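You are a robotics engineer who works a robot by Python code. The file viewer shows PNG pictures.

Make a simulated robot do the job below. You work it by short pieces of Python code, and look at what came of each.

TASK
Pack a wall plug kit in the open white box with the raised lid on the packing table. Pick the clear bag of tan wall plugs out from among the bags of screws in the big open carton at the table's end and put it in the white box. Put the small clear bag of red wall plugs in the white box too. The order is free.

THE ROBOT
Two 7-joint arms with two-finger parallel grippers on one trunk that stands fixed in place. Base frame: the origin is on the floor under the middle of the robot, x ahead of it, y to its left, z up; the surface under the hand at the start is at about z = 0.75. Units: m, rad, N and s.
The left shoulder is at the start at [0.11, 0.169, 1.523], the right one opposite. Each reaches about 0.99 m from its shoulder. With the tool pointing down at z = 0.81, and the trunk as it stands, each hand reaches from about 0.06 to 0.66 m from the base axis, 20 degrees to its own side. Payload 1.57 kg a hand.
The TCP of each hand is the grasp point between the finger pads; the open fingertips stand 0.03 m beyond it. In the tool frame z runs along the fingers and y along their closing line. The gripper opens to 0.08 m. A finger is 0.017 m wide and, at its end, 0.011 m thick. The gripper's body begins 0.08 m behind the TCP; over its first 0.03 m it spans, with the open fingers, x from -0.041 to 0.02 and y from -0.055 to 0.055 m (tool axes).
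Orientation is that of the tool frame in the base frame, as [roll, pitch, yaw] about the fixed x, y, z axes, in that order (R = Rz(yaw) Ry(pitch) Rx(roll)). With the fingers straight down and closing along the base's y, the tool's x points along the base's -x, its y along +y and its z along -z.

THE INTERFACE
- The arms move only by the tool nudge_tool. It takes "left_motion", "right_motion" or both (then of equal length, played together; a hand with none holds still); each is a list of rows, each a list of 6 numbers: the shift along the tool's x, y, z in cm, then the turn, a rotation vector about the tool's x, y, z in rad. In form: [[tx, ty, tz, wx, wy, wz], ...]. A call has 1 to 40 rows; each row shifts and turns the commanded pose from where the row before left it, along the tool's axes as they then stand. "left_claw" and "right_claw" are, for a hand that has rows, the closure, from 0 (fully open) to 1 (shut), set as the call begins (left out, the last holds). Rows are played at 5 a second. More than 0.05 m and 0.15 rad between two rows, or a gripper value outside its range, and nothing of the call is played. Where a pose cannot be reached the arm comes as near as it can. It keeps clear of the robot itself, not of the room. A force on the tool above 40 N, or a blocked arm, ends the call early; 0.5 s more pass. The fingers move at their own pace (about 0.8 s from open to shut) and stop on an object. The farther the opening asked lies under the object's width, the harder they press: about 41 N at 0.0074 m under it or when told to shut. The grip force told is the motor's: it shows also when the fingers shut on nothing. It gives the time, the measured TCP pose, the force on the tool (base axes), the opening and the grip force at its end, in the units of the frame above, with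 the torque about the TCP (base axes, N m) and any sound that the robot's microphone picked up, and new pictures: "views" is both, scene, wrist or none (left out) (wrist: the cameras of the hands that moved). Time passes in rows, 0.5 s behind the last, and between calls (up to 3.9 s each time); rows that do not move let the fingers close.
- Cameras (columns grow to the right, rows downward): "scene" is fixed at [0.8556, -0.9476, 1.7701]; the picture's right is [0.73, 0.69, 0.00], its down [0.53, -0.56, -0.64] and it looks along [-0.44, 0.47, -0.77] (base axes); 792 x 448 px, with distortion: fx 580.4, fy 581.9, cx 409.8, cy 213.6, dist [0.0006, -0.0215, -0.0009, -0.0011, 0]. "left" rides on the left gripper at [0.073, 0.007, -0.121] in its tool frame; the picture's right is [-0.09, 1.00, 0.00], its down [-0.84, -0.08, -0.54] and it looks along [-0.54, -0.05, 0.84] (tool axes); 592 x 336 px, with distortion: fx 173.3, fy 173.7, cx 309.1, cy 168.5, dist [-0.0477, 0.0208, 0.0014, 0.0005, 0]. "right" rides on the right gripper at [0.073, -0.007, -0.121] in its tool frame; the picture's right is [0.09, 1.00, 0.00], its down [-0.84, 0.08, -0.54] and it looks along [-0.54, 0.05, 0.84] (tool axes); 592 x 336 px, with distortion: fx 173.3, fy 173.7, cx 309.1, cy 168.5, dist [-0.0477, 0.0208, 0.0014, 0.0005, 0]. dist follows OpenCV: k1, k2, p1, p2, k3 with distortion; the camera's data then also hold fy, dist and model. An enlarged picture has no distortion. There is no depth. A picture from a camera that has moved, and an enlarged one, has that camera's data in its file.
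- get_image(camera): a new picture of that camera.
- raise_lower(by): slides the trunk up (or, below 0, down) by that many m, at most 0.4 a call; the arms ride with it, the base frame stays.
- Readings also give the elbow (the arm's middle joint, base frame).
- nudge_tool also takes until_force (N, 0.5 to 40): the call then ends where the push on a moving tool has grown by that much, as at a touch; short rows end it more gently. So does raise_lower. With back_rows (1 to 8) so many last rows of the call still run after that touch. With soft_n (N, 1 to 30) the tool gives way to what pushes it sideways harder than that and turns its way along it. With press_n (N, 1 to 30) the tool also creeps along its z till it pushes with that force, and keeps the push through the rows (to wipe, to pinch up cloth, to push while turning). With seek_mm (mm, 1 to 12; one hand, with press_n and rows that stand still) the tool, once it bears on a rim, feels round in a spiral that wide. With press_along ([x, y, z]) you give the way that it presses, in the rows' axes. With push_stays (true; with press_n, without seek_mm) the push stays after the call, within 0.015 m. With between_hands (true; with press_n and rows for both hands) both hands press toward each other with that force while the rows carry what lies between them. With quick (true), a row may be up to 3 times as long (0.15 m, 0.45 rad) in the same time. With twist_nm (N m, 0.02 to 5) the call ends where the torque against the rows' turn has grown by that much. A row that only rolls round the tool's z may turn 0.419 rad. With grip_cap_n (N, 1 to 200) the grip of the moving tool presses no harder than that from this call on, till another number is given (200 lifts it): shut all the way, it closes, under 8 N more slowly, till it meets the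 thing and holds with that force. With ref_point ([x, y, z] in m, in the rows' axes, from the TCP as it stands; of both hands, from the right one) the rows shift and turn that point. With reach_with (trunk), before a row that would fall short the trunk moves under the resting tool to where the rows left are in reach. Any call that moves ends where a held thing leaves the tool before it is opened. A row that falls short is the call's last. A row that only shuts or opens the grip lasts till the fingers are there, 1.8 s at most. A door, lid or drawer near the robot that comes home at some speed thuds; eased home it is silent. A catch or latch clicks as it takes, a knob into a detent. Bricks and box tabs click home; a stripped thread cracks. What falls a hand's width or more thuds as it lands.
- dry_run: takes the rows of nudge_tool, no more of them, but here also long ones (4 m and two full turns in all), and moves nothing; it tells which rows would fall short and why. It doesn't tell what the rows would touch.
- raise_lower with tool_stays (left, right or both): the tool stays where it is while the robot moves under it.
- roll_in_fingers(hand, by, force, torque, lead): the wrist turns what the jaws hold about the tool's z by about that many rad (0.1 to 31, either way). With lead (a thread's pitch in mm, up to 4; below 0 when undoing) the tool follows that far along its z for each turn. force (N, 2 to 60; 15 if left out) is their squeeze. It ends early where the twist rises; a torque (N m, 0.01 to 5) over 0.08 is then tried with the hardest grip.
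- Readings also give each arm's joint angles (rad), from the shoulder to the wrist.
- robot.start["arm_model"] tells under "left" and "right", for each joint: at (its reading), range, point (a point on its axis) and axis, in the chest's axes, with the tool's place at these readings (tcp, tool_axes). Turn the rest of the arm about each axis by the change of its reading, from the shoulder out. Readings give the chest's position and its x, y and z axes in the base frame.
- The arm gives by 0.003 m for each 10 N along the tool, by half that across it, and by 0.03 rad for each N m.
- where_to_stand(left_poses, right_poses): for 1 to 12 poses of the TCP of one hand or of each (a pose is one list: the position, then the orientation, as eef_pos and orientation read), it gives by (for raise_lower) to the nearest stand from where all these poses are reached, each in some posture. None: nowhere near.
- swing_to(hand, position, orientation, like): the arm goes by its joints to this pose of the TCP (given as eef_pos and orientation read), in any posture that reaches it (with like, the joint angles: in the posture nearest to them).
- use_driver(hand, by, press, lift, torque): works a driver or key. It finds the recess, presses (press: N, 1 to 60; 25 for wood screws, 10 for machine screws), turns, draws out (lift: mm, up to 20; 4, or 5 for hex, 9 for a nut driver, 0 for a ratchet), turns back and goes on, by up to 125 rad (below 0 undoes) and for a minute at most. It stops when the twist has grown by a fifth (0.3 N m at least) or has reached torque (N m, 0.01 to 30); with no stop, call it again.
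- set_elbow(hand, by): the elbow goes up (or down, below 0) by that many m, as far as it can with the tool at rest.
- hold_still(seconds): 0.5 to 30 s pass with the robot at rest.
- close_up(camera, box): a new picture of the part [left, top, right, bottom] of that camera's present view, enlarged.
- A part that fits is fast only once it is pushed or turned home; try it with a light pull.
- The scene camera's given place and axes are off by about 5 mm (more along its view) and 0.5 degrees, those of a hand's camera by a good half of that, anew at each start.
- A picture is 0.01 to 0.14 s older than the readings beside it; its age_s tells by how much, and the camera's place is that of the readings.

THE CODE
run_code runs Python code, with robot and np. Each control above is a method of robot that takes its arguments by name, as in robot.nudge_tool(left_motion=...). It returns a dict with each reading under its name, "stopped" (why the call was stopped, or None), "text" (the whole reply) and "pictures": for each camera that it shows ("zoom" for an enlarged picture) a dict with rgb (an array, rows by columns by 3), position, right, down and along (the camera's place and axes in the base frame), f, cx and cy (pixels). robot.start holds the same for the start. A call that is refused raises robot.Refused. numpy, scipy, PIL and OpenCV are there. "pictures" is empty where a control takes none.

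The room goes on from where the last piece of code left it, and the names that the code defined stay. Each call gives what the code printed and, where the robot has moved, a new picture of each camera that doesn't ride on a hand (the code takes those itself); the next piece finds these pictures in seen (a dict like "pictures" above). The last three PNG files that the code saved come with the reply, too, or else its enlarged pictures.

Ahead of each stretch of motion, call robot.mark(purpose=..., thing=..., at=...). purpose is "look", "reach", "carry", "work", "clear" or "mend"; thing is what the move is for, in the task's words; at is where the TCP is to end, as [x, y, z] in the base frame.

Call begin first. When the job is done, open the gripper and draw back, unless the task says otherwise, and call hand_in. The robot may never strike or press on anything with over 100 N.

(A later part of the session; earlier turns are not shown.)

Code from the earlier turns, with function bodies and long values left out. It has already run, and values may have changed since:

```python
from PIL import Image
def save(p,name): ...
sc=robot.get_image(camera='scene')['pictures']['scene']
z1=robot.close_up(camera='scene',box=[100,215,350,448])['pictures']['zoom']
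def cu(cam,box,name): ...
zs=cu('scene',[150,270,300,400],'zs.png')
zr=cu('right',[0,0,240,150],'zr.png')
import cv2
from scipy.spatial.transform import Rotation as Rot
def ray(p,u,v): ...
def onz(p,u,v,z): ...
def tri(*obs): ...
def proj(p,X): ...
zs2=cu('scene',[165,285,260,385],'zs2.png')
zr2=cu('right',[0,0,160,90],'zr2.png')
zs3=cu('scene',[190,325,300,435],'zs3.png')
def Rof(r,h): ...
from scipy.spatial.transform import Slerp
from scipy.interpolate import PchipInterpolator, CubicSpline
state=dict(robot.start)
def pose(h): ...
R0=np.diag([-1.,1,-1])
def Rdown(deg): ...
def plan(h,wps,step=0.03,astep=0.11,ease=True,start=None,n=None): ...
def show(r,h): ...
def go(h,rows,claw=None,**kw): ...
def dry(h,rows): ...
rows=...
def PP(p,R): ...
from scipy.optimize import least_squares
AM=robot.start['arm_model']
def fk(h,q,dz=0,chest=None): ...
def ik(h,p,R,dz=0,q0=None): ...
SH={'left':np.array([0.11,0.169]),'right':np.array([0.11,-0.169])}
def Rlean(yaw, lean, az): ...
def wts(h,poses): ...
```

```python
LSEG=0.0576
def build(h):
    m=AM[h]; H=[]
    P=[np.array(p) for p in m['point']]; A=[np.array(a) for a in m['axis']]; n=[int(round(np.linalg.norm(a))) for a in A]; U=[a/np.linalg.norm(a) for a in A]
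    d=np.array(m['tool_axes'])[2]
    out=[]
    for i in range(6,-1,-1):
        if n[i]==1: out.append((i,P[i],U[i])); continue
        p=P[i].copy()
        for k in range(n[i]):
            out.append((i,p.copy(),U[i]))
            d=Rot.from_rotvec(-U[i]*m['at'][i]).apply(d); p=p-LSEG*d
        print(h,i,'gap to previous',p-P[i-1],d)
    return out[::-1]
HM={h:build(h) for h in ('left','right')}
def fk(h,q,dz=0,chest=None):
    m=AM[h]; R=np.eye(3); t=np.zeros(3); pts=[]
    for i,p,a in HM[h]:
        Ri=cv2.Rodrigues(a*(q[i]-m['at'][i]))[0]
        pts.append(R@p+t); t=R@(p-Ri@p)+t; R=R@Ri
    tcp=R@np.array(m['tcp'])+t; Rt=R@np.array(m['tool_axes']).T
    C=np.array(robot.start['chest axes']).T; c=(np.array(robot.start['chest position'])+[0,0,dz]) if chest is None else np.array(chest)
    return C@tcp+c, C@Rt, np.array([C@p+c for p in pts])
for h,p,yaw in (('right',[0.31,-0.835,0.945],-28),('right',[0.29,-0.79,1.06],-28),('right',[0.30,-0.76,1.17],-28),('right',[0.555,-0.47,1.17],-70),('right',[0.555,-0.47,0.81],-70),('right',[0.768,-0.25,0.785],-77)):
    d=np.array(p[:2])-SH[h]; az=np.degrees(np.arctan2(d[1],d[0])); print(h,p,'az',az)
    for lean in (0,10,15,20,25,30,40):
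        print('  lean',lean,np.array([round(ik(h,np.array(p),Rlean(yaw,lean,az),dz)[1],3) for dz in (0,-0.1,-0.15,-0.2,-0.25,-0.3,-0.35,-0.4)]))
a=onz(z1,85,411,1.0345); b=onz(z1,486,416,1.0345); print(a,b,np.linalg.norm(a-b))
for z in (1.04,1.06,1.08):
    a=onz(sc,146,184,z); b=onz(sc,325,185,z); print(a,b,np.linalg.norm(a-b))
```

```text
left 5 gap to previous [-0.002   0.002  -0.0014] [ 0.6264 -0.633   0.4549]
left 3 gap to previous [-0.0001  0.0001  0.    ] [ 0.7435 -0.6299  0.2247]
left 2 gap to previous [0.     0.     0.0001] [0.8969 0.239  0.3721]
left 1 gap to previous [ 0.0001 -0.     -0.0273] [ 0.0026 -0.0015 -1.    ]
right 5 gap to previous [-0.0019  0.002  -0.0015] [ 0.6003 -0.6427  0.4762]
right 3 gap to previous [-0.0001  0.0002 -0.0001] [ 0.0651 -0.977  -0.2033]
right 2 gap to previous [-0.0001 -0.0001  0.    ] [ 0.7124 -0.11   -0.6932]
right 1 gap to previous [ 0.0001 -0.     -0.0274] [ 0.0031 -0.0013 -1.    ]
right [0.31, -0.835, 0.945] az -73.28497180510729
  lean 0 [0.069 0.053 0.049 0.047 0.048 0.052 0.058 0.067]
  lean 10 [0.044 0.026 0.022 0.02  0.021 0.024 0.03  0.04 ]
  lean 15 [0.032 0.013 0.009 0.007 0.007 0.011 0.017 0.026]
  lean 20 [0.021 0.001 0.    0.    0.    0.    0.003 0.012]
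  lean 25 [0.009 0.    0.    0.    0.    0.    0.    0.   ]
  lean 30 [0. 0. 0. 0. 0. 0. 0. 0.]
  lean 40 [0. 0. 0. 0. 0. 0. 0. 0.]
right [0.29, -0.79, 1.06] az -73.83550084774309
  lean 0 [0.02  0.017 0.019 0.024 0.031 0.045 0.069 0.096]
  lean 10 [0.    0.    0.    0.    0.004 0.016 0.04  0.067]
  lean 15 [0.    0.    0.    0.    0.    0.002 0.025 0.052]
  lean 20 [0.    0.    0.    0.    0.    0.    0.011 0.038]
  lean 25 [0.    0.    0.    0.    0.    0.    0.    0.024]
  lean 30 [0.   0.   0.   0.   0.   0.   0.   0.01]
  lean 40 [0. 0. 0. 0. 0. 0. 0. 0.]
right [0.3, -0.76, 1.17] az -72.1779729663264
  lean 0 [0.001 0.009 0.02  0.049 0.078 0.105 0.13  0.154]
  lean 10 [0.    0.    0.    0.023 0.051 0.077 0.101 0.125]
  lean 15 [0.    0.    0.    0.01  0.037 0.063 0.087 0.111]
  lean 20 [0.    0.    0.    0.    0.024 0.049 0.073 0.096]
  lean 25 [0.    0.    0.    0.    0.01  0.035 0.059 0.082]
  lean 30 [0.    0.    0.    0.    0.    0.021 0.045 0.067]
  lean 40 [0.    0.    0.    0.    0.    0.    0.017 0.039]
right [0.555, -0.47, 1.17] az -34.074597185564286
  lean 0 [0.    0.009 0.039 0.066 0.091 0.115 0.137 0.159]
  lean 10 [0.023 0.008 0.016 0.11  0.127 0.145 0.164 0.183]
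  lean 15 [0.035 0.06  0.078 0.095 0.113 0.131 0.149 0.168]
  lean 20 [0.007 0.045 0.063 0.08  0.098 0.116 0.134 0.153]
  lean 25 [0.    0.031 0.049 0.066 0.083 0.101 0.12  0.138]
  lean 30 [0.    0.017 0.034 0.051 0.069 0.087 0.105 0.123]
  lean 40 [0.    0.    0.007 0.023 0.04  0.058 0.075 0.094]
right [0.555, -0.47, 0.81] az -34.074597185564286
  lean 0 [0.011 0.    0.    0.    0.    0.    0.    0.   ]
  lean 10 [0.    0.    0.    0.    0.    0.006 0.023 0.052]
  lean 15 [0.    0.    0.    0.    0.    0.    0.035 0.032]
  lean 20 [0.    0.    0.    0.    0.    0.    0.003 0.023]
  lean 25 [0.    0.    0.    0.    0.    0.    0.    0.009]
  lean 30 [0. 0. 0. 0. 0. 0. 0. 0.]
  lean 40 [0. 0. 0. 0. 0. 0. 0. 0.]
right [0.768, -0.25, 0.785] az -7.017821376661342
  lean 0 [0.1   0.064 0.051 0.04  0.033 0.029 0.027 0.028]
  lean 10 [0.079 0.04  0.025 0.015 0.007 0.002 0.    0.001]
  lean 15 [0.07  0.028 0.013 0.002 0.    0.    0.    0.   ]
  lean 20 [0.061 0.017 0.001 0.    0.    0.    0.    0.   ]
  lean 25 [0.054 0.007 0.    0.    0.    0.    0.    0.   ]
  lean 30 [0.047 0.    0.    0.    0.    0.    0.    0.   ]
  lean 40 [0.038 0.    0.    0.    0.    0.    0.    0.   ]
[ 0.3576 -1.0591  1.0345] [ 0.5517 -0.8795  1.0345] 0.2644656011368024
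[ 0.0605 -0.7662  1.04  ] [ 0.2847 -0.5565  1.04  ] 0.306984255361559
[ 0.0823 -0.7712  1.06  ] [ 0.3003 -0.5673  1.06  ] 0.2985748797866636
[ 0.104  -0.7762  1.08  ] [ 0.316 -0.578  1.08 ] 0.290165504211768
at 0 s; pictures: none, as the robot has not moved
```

```python
Rg=Rlean(-28,22,-73)
rows=plan('right',[([0.385,-0.66,1.13],Rlean(-10,8,-73)),([0.31,-0.825,1.18],Rg)])
print(len(rows)); dry('right',rows)
q,e=ik('right',np.array([0.31,-0.825,1.18]),Rg,0); print(q,e); print(fk('right',q)[2])
q,e=ik('right',np.array([0.31,-0.835,0.94]),Rg,-0.12,q); print(q,e); print(fk('right',q,-0.12)[2])
```

```text
13
right hand would fall short: row 2 (row 2: joint 3, 6 at its end (1 is at the shoulder); short by 0.022 m and 0.035 rad; another posture of the arm reaches the last pose; with reach_with the robot looks for a place from which the rows are in reach)
[ 0.8026  0.5158  0.324   0.0971  0.0791 -0.5205 -0.9448] 7.000731681203297e-05
[[ 0.1092 -0.1687  1.5215]
 [ 0.1092 -0.1687  1.4364]
 [ 0.129  -0.1892  1.3863]
 [ 0.1633 -0.2247  1.3568]
 [ 0.2032 -0.2662  1.3554]
 [ 0.228  -0.3182  1.3542]
 [ 0.2349 -0.3752  1.353 ]
 [ 0.2418 -0.4322  1.3575]
 [ 0.2487 -0.4885  1.3676]
 [ 0.2556 -0.5435  1.3831]
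 [ 0.2623 -0.5969  1.4039]
 [ 0.2687 -0.6473  1.4236]
 [ 0.2776 -0.7035  1.415 ]
 [ 0.2864 -0.7478  1.3793]
 [ 0.293  -0.7694  1.3237]]
[ 0.9709  0.4877  0.2096  0.0201  0.0902 -0.3906 -0.9098] 2.5030487113244722e-05
[[ 0.1092 -0.1687  1.4015]
 [ 0.1092 -0.1687  1.3164]
 [ 0.1245 -0.191   1.2656]
 [ 0.1514 -0.2304  1.2333]
 [ 0.1836 -0.2777  1.2271]
 [ 0.2054 -0.3307  1.2211]
 [ 0.2155 -0.3869  1.2153]
 [ 0.2258 -0.4434  1.2108]
 [ 0.2361 -0.5     1.2075]
 [ 0.2465 -0.5566  1.2053]
 [ 0.2569 -0.6134  1.2043]
 [ 0.2667 -0.6669  1.2034]
 [ 0.2773 -0.7187  1.1806]
 [ 0.2864 -0.7579  1.1393]
 [ 0.2931 -0.7794  1.0837]]
at 0 s; pictures: scene
```

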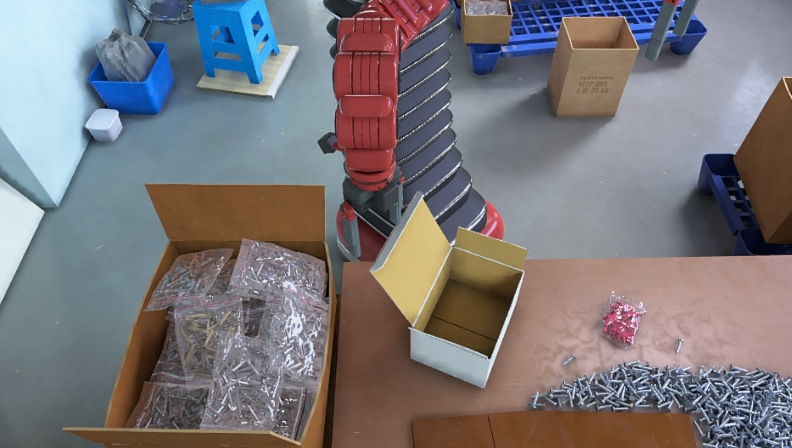

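```python
for wp in ([([0.31,-0.825,1.18],Rg)],[([0.39,-0.66,1.10],Rlean(-10,12,-60)),([0.31,-0.825,1.18],Rg)],[([0.40,-0.67,1.10],Rlean(-10,12,-55)),([0.31,-0.825,1.18],Rg)]):
    rows=plan('right',wp); print(len(rows)); dry('right',rows)
```

```text
13
every row is in reach
13
every row is in reach
13
every row is in reach
at 0 s; pictures: scene
```

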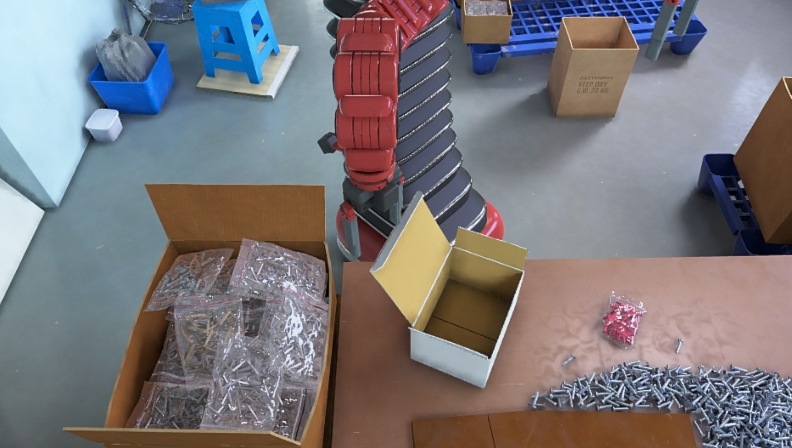

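```python
robot.mark(purpose='reach',thing='clear bag of tan wall plugs',at=[0.31,-0.83,0.95])
rows=plan('right',[([0.31,-0.825,1.18],Rg)])
r=go('right',rows,claw=0,views='wrist')
A=r['pictures']['right']; save(A,'A.png')
c=proj(A,[0.32,-0.84,0.94])[0]; print(c)
A1=cu('right',[int(c[0]-90),int(c[1]-55),int(c[0]+90),int(c[1]+55)],'A1.png')
```

```text
t 4.1 stopped None
  eef_pos [0.3094, -0.8228, 1.1809]
  orientation [-2.863, 0.265, 2.694]
  wrist_force [-0.3, 0.7, 0.1]
  moment [-0.01, -0.04, 0.01]
  width 0.0798
  finger_force 0.1
  joint angles [0.719, 0.532, 0.382, 0.077, 0.063, -0.508, -0.991]
  elbow [0.2582, -0.541, 1.3946]
  chest [0.0038, -0.0019, 1.4374]
[341.2341  79.7534]
at 4 s; pictures: scene, A.png, A1.png
```

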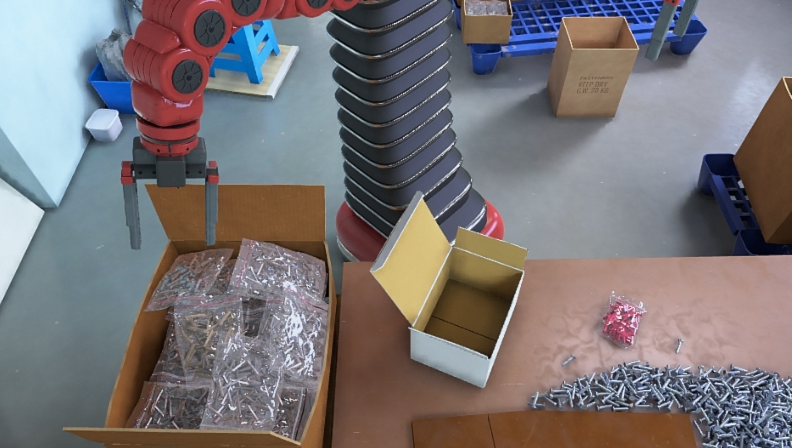

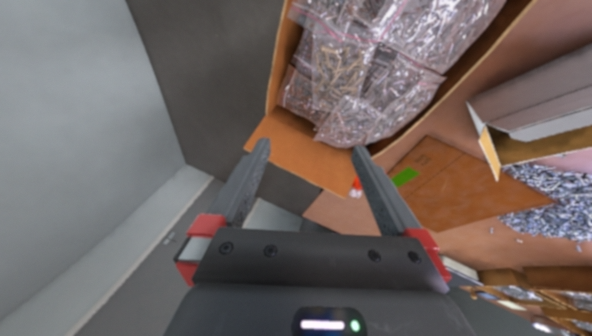

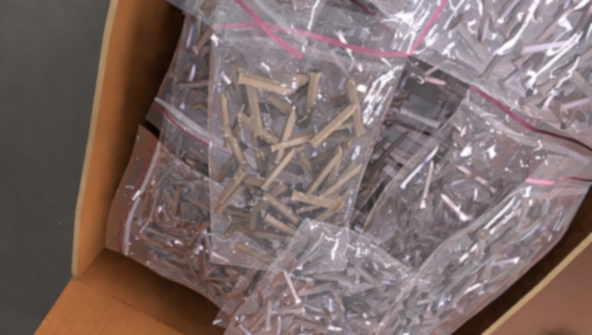

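```python
print('screwbag corner',tri((A1,306,219),(zs2,421,186)),tri((A1,306,219),(zr2,177,86)))
print('other zip end',tri((A1,300,57),(zs2,360,62)))
print('zipR',tri((A1,406,55),(zs2,523,53)))
print('zipL',tri((A1,212,28),(zs2,226,115)))
print('BL',tri((A1,211,262),(zr2,88,168)),tri((A1,211,262),(zs3,157,300)))
print('plug end',tri((A1,239,76),(zs2,277,145)))
print('plug B',tri((A1,264,188),(zs2,360,273)))
print('plug H',tri((A1,350,82),(zs2,455,99)))
print('plug D',tri((A1,293,109),(zs2,378,156)))
print('flap L',tri((A,244,149),(z1,85,411)))
A2=cu('right',[300,25,385,120],'A2.png')
```

```text
screwbag corner (array([ 0.3374, -0.8315,  0.9743]), [0.0012, 0.0012]) (array([ 0.345 , -0.8384,  0.9521]), [0.0001, 0.0001])
other zip end (array([ 0.2646, -0.8157,  0.9543]), [0.0026, 0.0026])
zipR (array([ 0.2872, -0.7678,  0.928 ]), [0.0036, 0.0036])
zipL (array([ 0.2367, -0.8596,  0.9389]), [0.0025, 0.0025])
BL (array([ 0.3702, -0.929 ,  0.914 ]), [0.0005, 0.0005]) (array([ 0.3686, -0.9268,  0.917 ]), [0.0005, 0.0005])
plug end (array([ 0.2619, -0.8535,  0.9396]), [0.0022, 0.0022])
plug B (array([ 0.3247, -0.8613,  0.935 ]), [0.0021, 0.0021])
plug H (array([ 0.2879, -0.7973,  0.9321]), [0.003, 0.003])
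plug D (array([ 0.2889, -0.8305,  0.9343]), [0.0025, 0.0025])
flap L (array([ 0.3618, -1.058 ,  1.0403]), [0.0004, 0.0004])
at 4 s; pictures: A2.png
```

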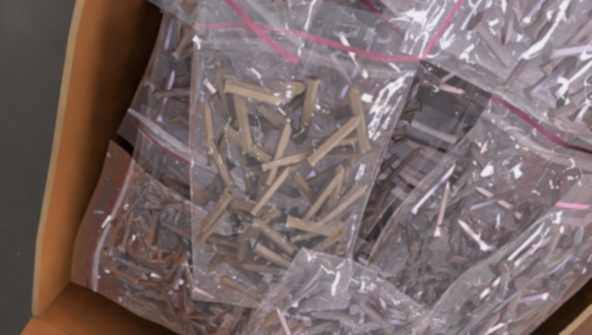

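```python
r=robot.raise_lower(by=-0.13); state.update(r); show(r,'right')
B=robot.get_image(camera='right')['pictures']['right']; save(B,'B.png'); print(B['position'])
c=proj(B,[0.32,-0.84,0.93])[0]; print(c)
B1=cu('right',[int(c[0]-120),max(0,int(c[1]-100)),int(c[0]+120),int(c[1]+60)],'B1.png')
Image.fromarray(cv2.resize(B1['rgb'],None,fx=2,fy=2,interpolation=cv2.INTER_CUBIC)).save('B1.png')
```

```text
t 6.4 stopped None
  eef_pos [0.3073, -0.8223, 1.0516]
  orientation [-2.863, 0.265, 2.694]
  wrist_force [-0.6, 0.4, -0.8]
  moment [-0.01, 0.02, 0.01]
  width 0.0798
  finger_force 0.0
  joint angles [0.721, 0.532, 0.38, 0.079, 0.065, -0.508, -0.991]
  elbow [0.2595, -0.5392, 1.263]
  chest [0.0026, -0.0017, 1.307]
[ 0.2279 -0.7559  1.147 ]
[328.1634 110.3523]
at 6 s; pictures: scene, B.png, B1.png
```

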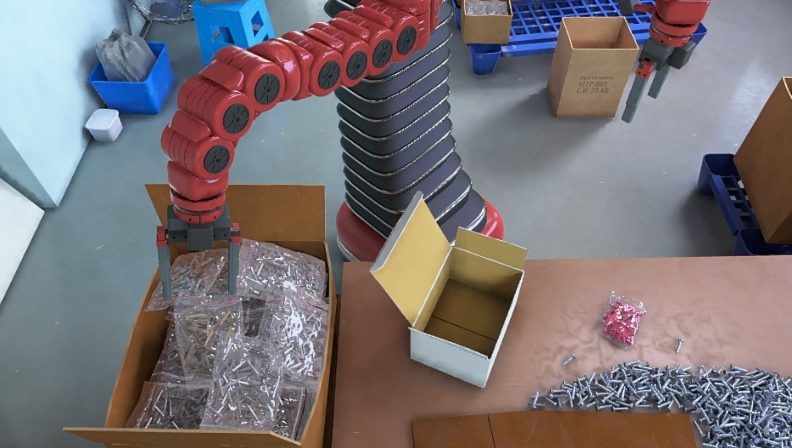

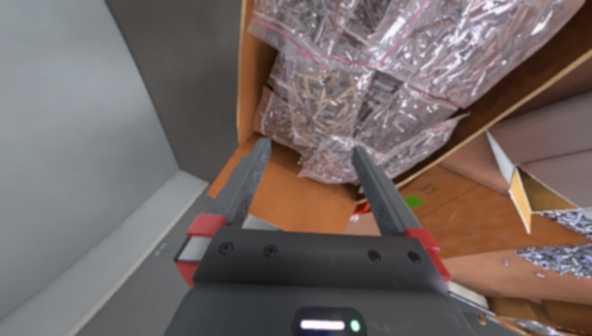

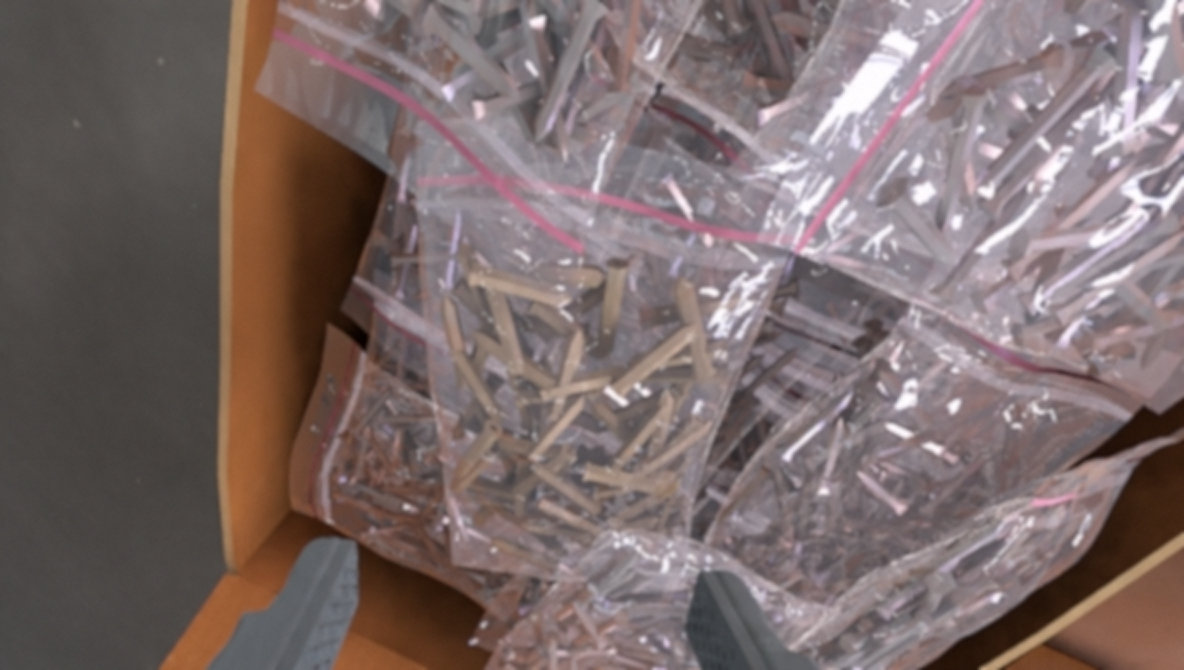

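```python
def b1(u,v): return (B1,u/2,v/2)
print('other zip end',tri((A1,300,57),b1(582,249)),tri((A1,300,57),b1(582,249),(zs2,360,62)))
print('zipL',tri((A1,212,28),b1(419,184)),tri((A1,212,28),b1(419,184),(zs2,226,115)))
print('zipR',tri((A1,406,55),b1(785,243),(zs2,523,53)))
print('plug end',tri((A1,239,76),b1(471,275),(zs2,277,145)))
print('plug B',tri((A1,264,188),b1(535,458),(zs2,360,273)))
print('plug H',tri((A1,350,82),b1(683,283),(zs2,455,99)))
print('plug D',tri((A1,293,109),b1(579,329),(zs2,378,156)))
print('BL',tri((A1,211,262),b1(452,566),(zr2,88,168)))
print('sb corner',tri((A1,306,219),b1(604,531),(zr2,177,86)))
print('right low bag corner',tri((A1,470,86),b1(912,303),(zs2,640,68)))
ev=np.array([0.883,-0.469,0]); eu=np.array([0.469,0.883,0]); C0=np.array([0.31,-0.835,0])
def ortho(p,z,half=0.12,n=600,C=None):
    C=C0 if C is None else C
    g=np.linspace(-half,half,n); U,V=np.meshgrid(g,g)
    X=C+U[...,None]*eu+V[...,None]*ev+np.array([0,0,z])
    q=proj(p,X.reshape(-1,3)).reshape(n,n,2).astype(np.float32)
    im=cv2.remap(p['rgb'],q[...,0],q[...,1],cv2.INTER_CUBIC)
    for a in np.arange(-0.1,0.101,0.02):
        for b in np.arange(-0.1,0.101,0.02):
            cv2.circle(im,(int((a+half)/2/half*n),int((b+half)/2/half*n)),4 if abs(a)+abs(b)<1e-6 else 2,(0,255,0),-1)
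    return im
Image.fromarray(np.vstack([np.hstack([ortho(A1,0.925),ortho(B1,0.925)]),np.hstack([ortho(zs,0.925),ortho(zr,0.925)])])).save('o.png')
```

```text
other zip end (array([ 0.2646, -0.8186,  0.9502]), [0.0007, 0.0007]) (array([ 0.2645, -0.816 ,  0.9547]), [0.0023, 0.0007, 0.003])
zipL (array([ 0.237 , -0.867 ,  0.9223]), [0.0011, 0.0011]) (array([ 0.2369, -0.8593,  0.9387]), [0.0028, 0.0007, 0.0022])
zipR (array([ 0.287 , -0.7696,  0.9287]), [0.0019, 0.0036, 0.0054])
plug end (array([ 0.2622, -0.8537,  0.9403]), [0.002, 0.0006, 0.0024])
plug B (array([ 0.3243, -0.8615,  0.9346]), [0.0018, 0.0007, 0.0024])
plug H (array([ 0.2873, -0.7982,  0.9319]), [0.002, 0.002, 0.004])
plug D (array([ 0.2886, -0.8308,  0.9342]), [0.0021, 0.001, 0.003])
BL (array([ 0.3704, -0.9289,  0.9157]), [0.0015, 0.0022, 0.001])
sb corner (array([ 0.3453, -0.8386,  0.9531]), [0.0007, 0.0016, 0.001])
right low bag corner (array([ 0.3165, -0.7408,  0.9151]), [0.0026, 0.0041, 0.0062])
at 6 s; pictures: o.png
```

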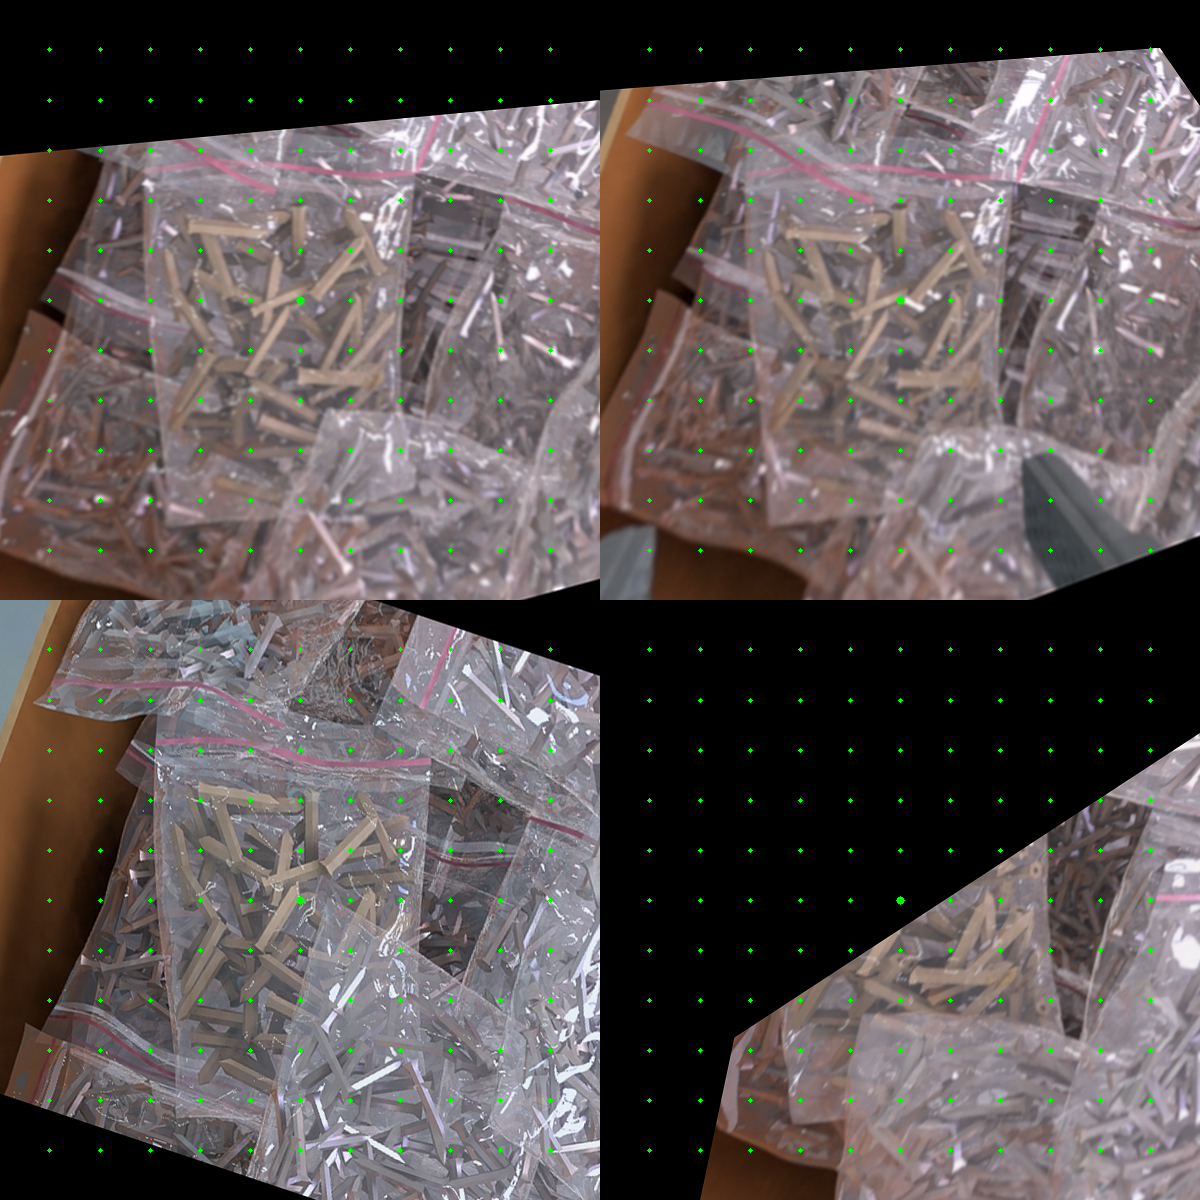

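```python
print('back bag zip end',tri((A1,412,52),b1(800,250),(zs,441,58)))
def W(u,v,z): return C0+u*eu+v*ev+np.array([0,0,z])
def UV(p): d=np.array(p)-C0; return np.array([d@eu,d@ev,d[2]])
pre=W(0.0225,-0.022,0.985); fin=W(0.005,-0.005,0.922)
dry('right',plan('right',[(pre,Rg),(fin,Rg)],step=0.02))
robot.mark(purpose='reach',thing='clear bag of tan wall plugs',at=[float(x) for x in fin])
r=go('right',plan('right',[(pre,Rg)],step=0.02),views='wrist')
Cc=r['pictures']['right']; print(UV(state['right_eef_pos']))
C1=cu('right',[190,60,430,220],'C1.png')
def overlay(p,name,h='right',ds=(0,0.02,0.04,0.06)):
    im=cv2.resize(p['rgb'],None,fx=2,fy=2,interpolation=cv2.INTER_CUBIC); t,Rt=pose(h)
    for s in (-1,1):
        for d in ds:
            q=proj(p,[t+Rt@np.array([xx,s*yy,0.03+d]) for xx,yy in ((-.0085,.04),(.0085,.04),(.0085,.051),(-.0085,.051))])*2
            cv2.polylines(im,[q.astype(np.int32)],True,(0,255,0),1)
    Image.fromarray(im).save(name)
overlay(C1,'C1.png')
Image.fromarray(np.hstack([ortho(B1,0.925),ortho(C1,0.925)])).save('o.png')
zc=cu('scene',[140,240,320,400],'zc.png')
```

```text
back bag zip end (array([ 0.2832, -0.7657,  0.9514]), [0.002, 0.0028, 0.0047])
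every row is in reach
t 8.2 stopped None
  eef_pos [0.3035, -0.8058, 0.9848]
  orientation [-2.864, 0.272, 2.687]
  wrist_force [-0.5, 0.9, -0.2]
  moment [0.03, 0.05, -0.01]
  width 0.0798
  finger_force 0.1
  joint angles [0.572, 0.476, 0.483, 0.073, 0.209, -0.469, -1.012]
  elbow [0.2565, -0.5191, 1.2177]
  chest [0.0027, -0.0017, 1.3069]
[ 0.0227 -0.0194  0.9848]
at 8 s; pictures: scene, C1.png, o.png, zc.png
```

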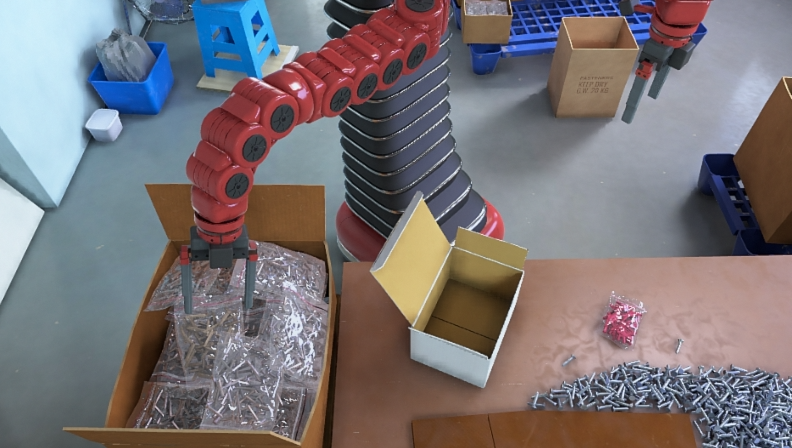

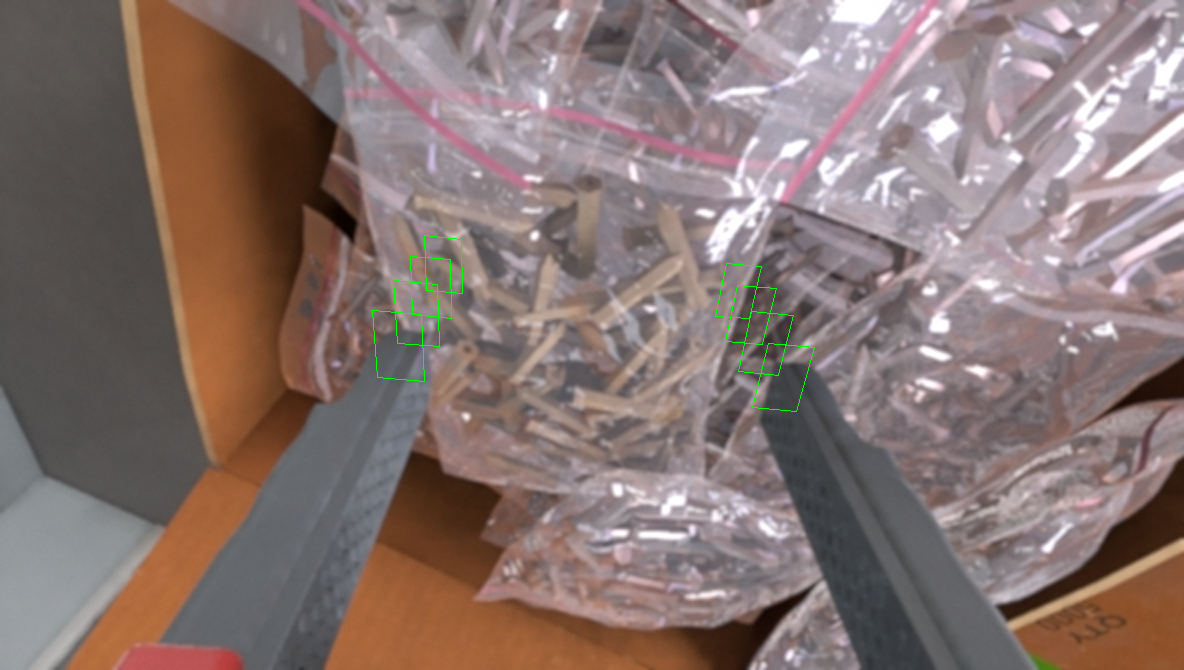

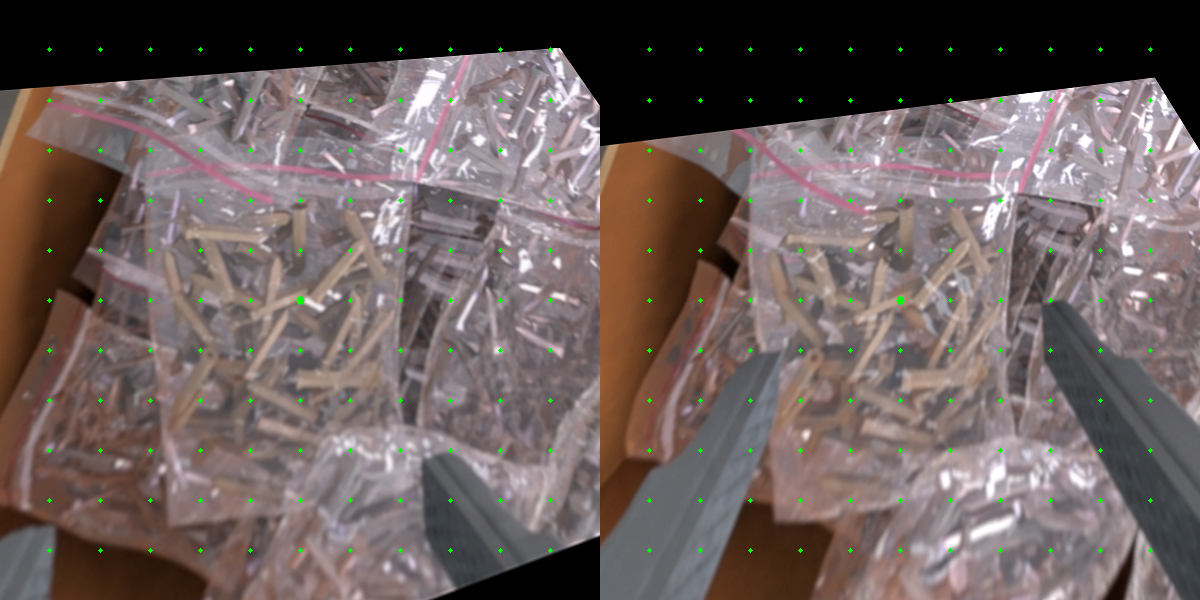

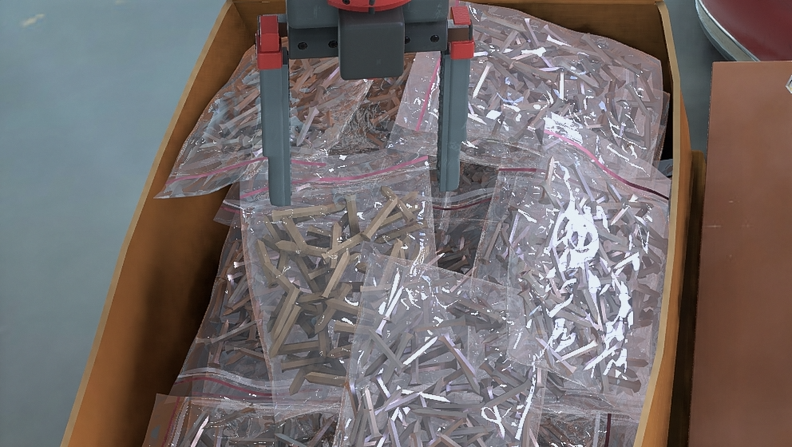

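```python
r=go('right',[[0.03,0,1.0,0,0,0]]*7,until_force=6,views='wrist')
print(UV(state['right_eef_pos']))
D1=cu('right',[190,60,430,220],'D1.png'); overlay(D1,'D1.png',ds=())
zc=cu('scene',[150,260,300,390],'zc.png')
```

```text
t 12.0 stopped None
  eef_pos [0.3093, -0.8283, 0.9183]
  orientation [-2.866, 0.27, 2.687]
  wrist_force [0.4, 0.2, 0.7]
  moment [0.04, -0.03, -0.01]
  width 0.0798
  finger_force 0.0
  joint angles [0.846, 0.483, 0.295, 0.012, 0.138, -0.379, -0.962]
  elbow [0.253, -0.5488, 1.1901]
  chest [0.0027, -0.0018, 1.3069]
[ 0.0056 -0.0038  0.9183]
at 12 s; pictures: scene, D1.png, zc.png
```

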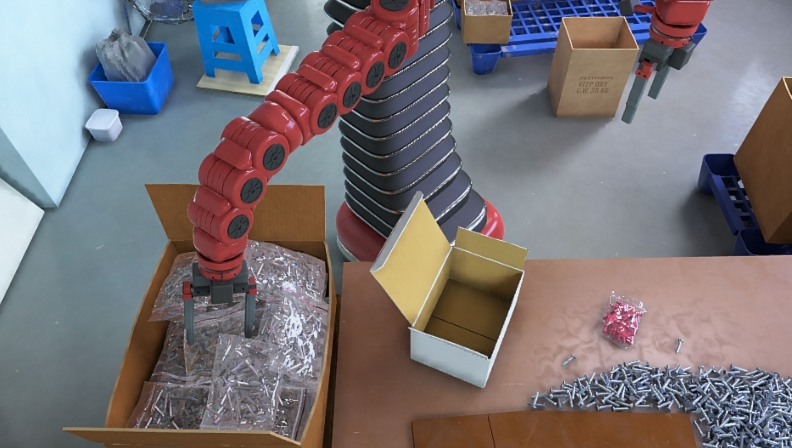

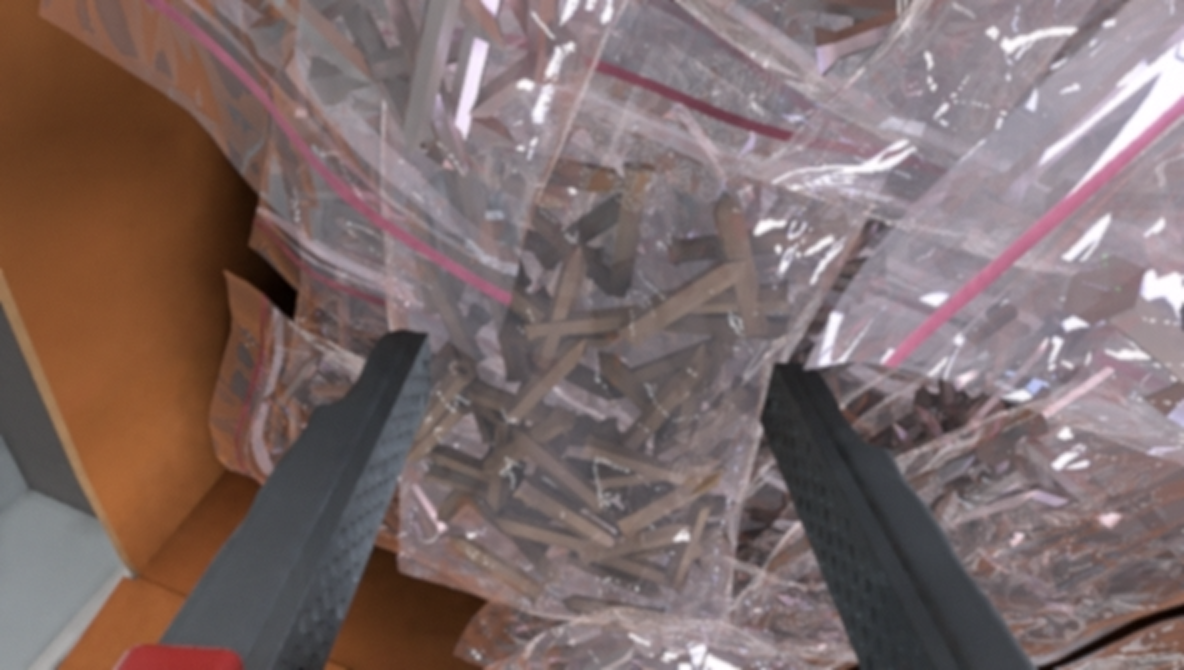

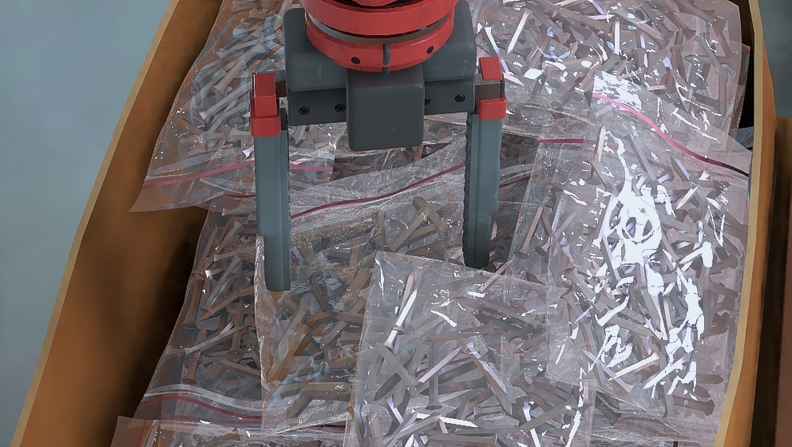

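```python
def d1(u,v): return (D1,u/2,v/2)
def TL(X):
    t,Rt=pose('right'); return Rt.T@(X-t)
for nm,a,b in (('plugH',(722,200),(414,196)),('plug2 end',(745,268),(432,217)),('plugB',(505,425),(337,311)),('plugD',(578,250),(355,243)),('BL',(398,570),(263,418)),('zipend',(512,302),(333,170))):
    X,e=tri(d1(*a),(zc,*b)); print(nm,UV(X),'tool',TL(X),e)
zd=cu('scene',[170,300,270,385],'zd.png')
print(ik('right',W(0.0,0.0,0.90),Rg,-0.13))
dry('right',[[0.03,0,0.5,0,0,0]]*6)
```

```text
plugH [ 0.0223 -0.0435  0.8906] tool [0.0452 0.0218 0.0107] [0.0021, 0.0021]
plug2 end [ 0.0291 -0.0298  0.8887] tool [0.0322 0.0294 0.0144] [0.002, 0.002]
plugB [-0.0176  0.0155  0.9036] tool [-0.0139 -0.0177  0.0249] [0.0014, 0.0014]
plugD [-0.0066 -0.0266  0.8899] tool [ 0.03   -0.0052  0.0235] [0.0, 0.0]
BL [-0.0487  0.0691  0.9204] tool [-0.069  -0.05    0.0317] [0.001, 0.001]
zipend [-0.0044 -0.0431  0.932 ] tool [ 0.0345 -0.0148 -0.0205] [0.0001, 0.0001]
(array([ 1.0902,  0.4828,  0.1278, -0.    ,  0.0625, -0.3565, -0.8687]), np.float64(6.795236358081399e-05))
every row is in reach
at 12 s; pictures: scene, zd.png
```

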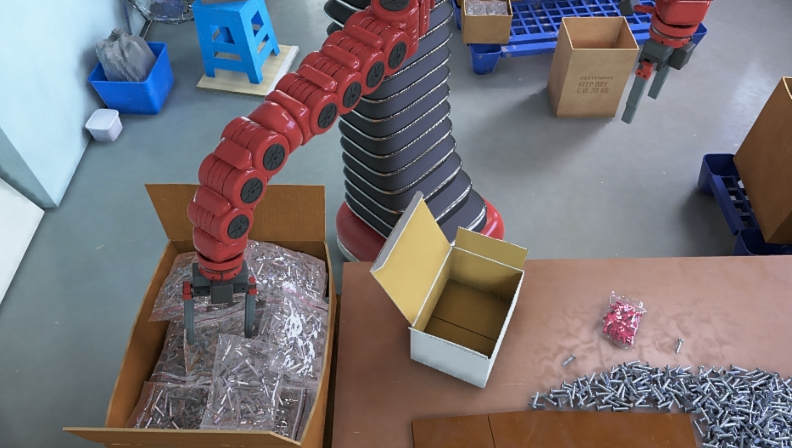

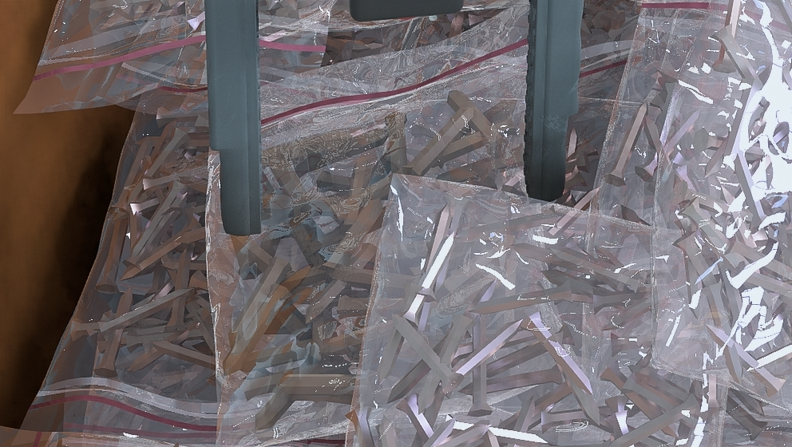

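```python
r=go('right',[[0.06,0.02,0.5,0,0,0]]*5,until_force=4,views='wrist')
print(UV(state['right_eef_pos']))
D1=cu('right',[190,60,430,220],'D1.png'); overlay(D1,'D1.png',ds=())
zc=cu('scene',[150,260,300,390],'zc.png')
```

```text
t 13.6 stopped None
  eef_pos [0.3111, -0.8363, 0.8953]
  orientation [-2.866, 0.27, 2.685]
  wrist_force [0.3, 1.8, 2.2]
  moment [0.01, -0.02, -0.02]
  width 0.0798
  finger_force 0.1
  joint angles [1.07, 0.48, 0.145, 0.0, 0.079, -0.354, -0.881]
  elbow [0.2395, -0.5633, 1.1811]
  chest [0.0024, -0.0014, 1.307]
[-0.0006  0.0016  0.8953]
at 15 s; pictures: scene, D1.png, zc.png
```

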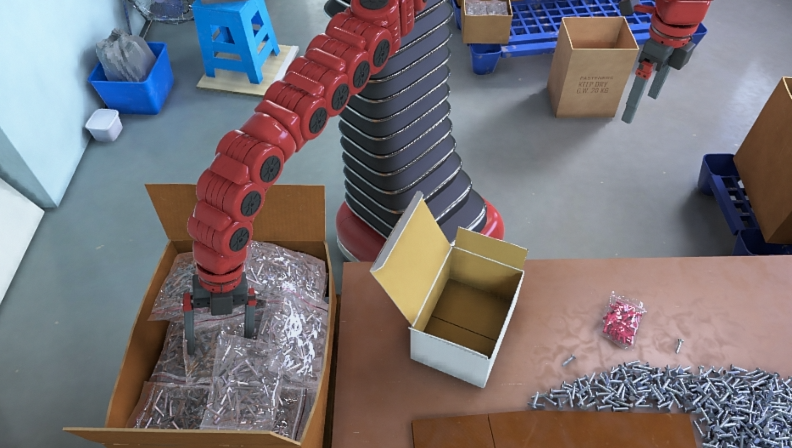

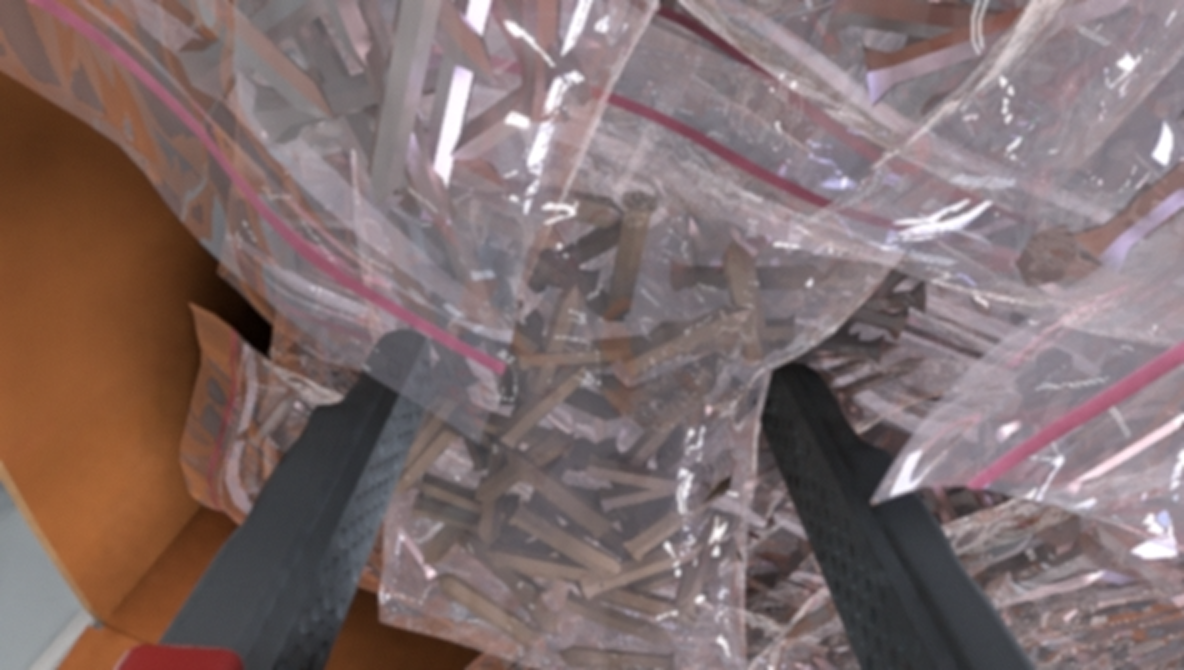

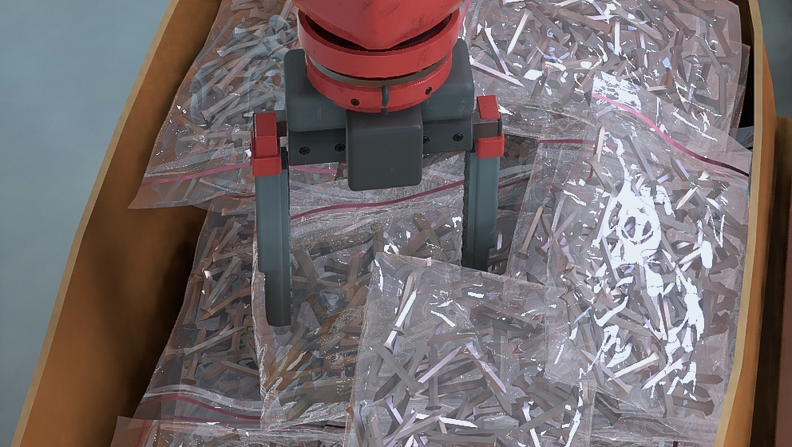

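```python
r=go('right',[[0,0,0,0,0,0]],claw=1,grip_cap_n=20,views='wrist')
print(UV(state['right_eef_pos']))
D1=cu('right',[190,60,430,220],'D1.png'); overlay(D1,'D1.png',ds=())
zc=cu('scene',[150,260,300,390],'zc.png')
```

```text
t 20.6 stopped None
  eef_pos [0.3098, -0.8359, 0.895]
  orientation [-2.866, 0.274, 2.685]
  wrist_force [-0.1, 0.4, -0.5]
  moment [-0.01, 0.0, -0.03]
  width 0.0064
  finger_force 21.4
  joint angles [1.049, 0.48, 0.161, 0.0, 0.091, -0.353, -0.892]
  elbow [0.2405, -0.5609, 1.1789]
  chest [0.0026, -0.0018, 1.3069]
[-0.0009  0.0002  0.895 ]
at 21 s; pictures: scene, D1.png, zc.png
```

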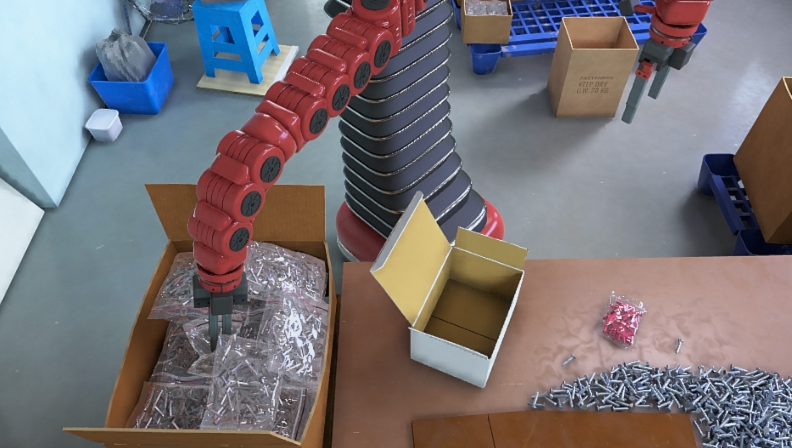

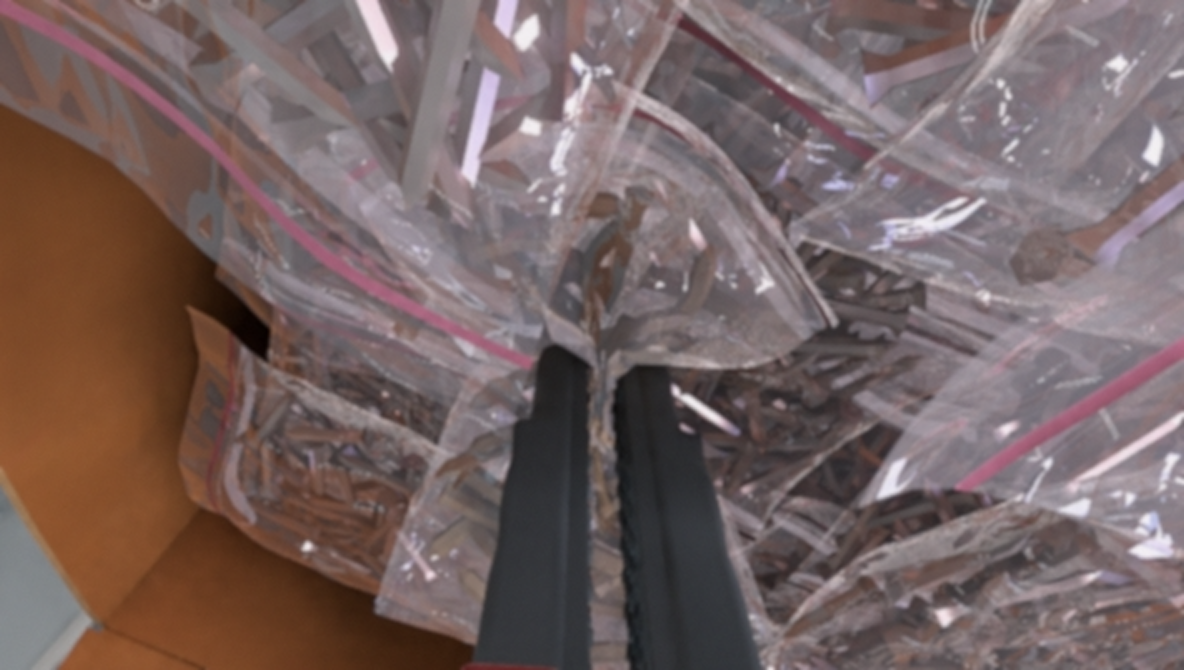

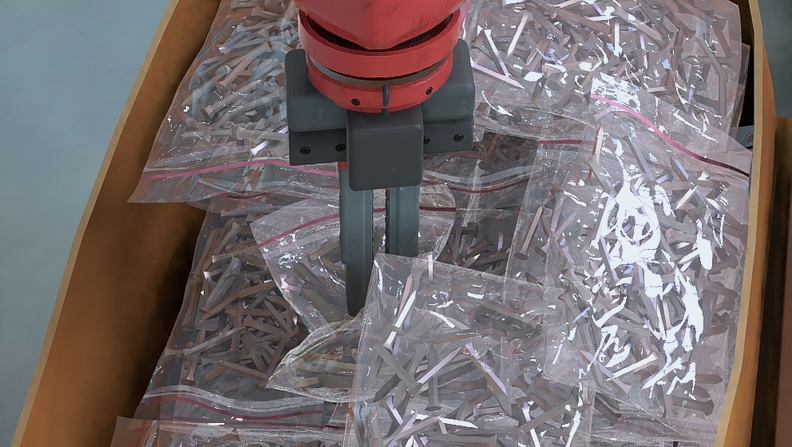

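```python
robot.mark(purpose='carry',thing='clear bag of tan wall plugs',at=[0.555,-0.475,0.82])
r=go('right',plan('right',[(W(0.0,0.0,0.965),Rg)],step=0.011),views='wrist')
print(UV(state['right_eef_pos']))
D1=cu('right',[190,60,430,220],'D1.png'); overlay(D1,'D1.png',ds=())
zc=cu('scene',[140,240,320,400],'zc.png')
```

```text
t 23.4 stopped stopped in row 9 (right hand): the held thing left the tool; the commanded pose is now the measured one
  eef_pos [0.3093, -0.8343, 0.962]
  orientation [-2.86, 0.27, 2.696]
  wrist_force [-0.3, 0.1, -0.2]
  moment [-0.02, -0.03, -0.03]
  width 0.0
  finger_force 17.2
  joint angles [0.838, 0.506, 0.305, 0.026, 0.101, -0.415, -0.969]
  elbow [0.2537, -0.5519, 1.2138]
  chest [0.0031, -0.0023, 1.3056]
[ 0.0003 -0.0009  0.962 ]
at 24 s; pictures: scene, D1.png, zc.png
```

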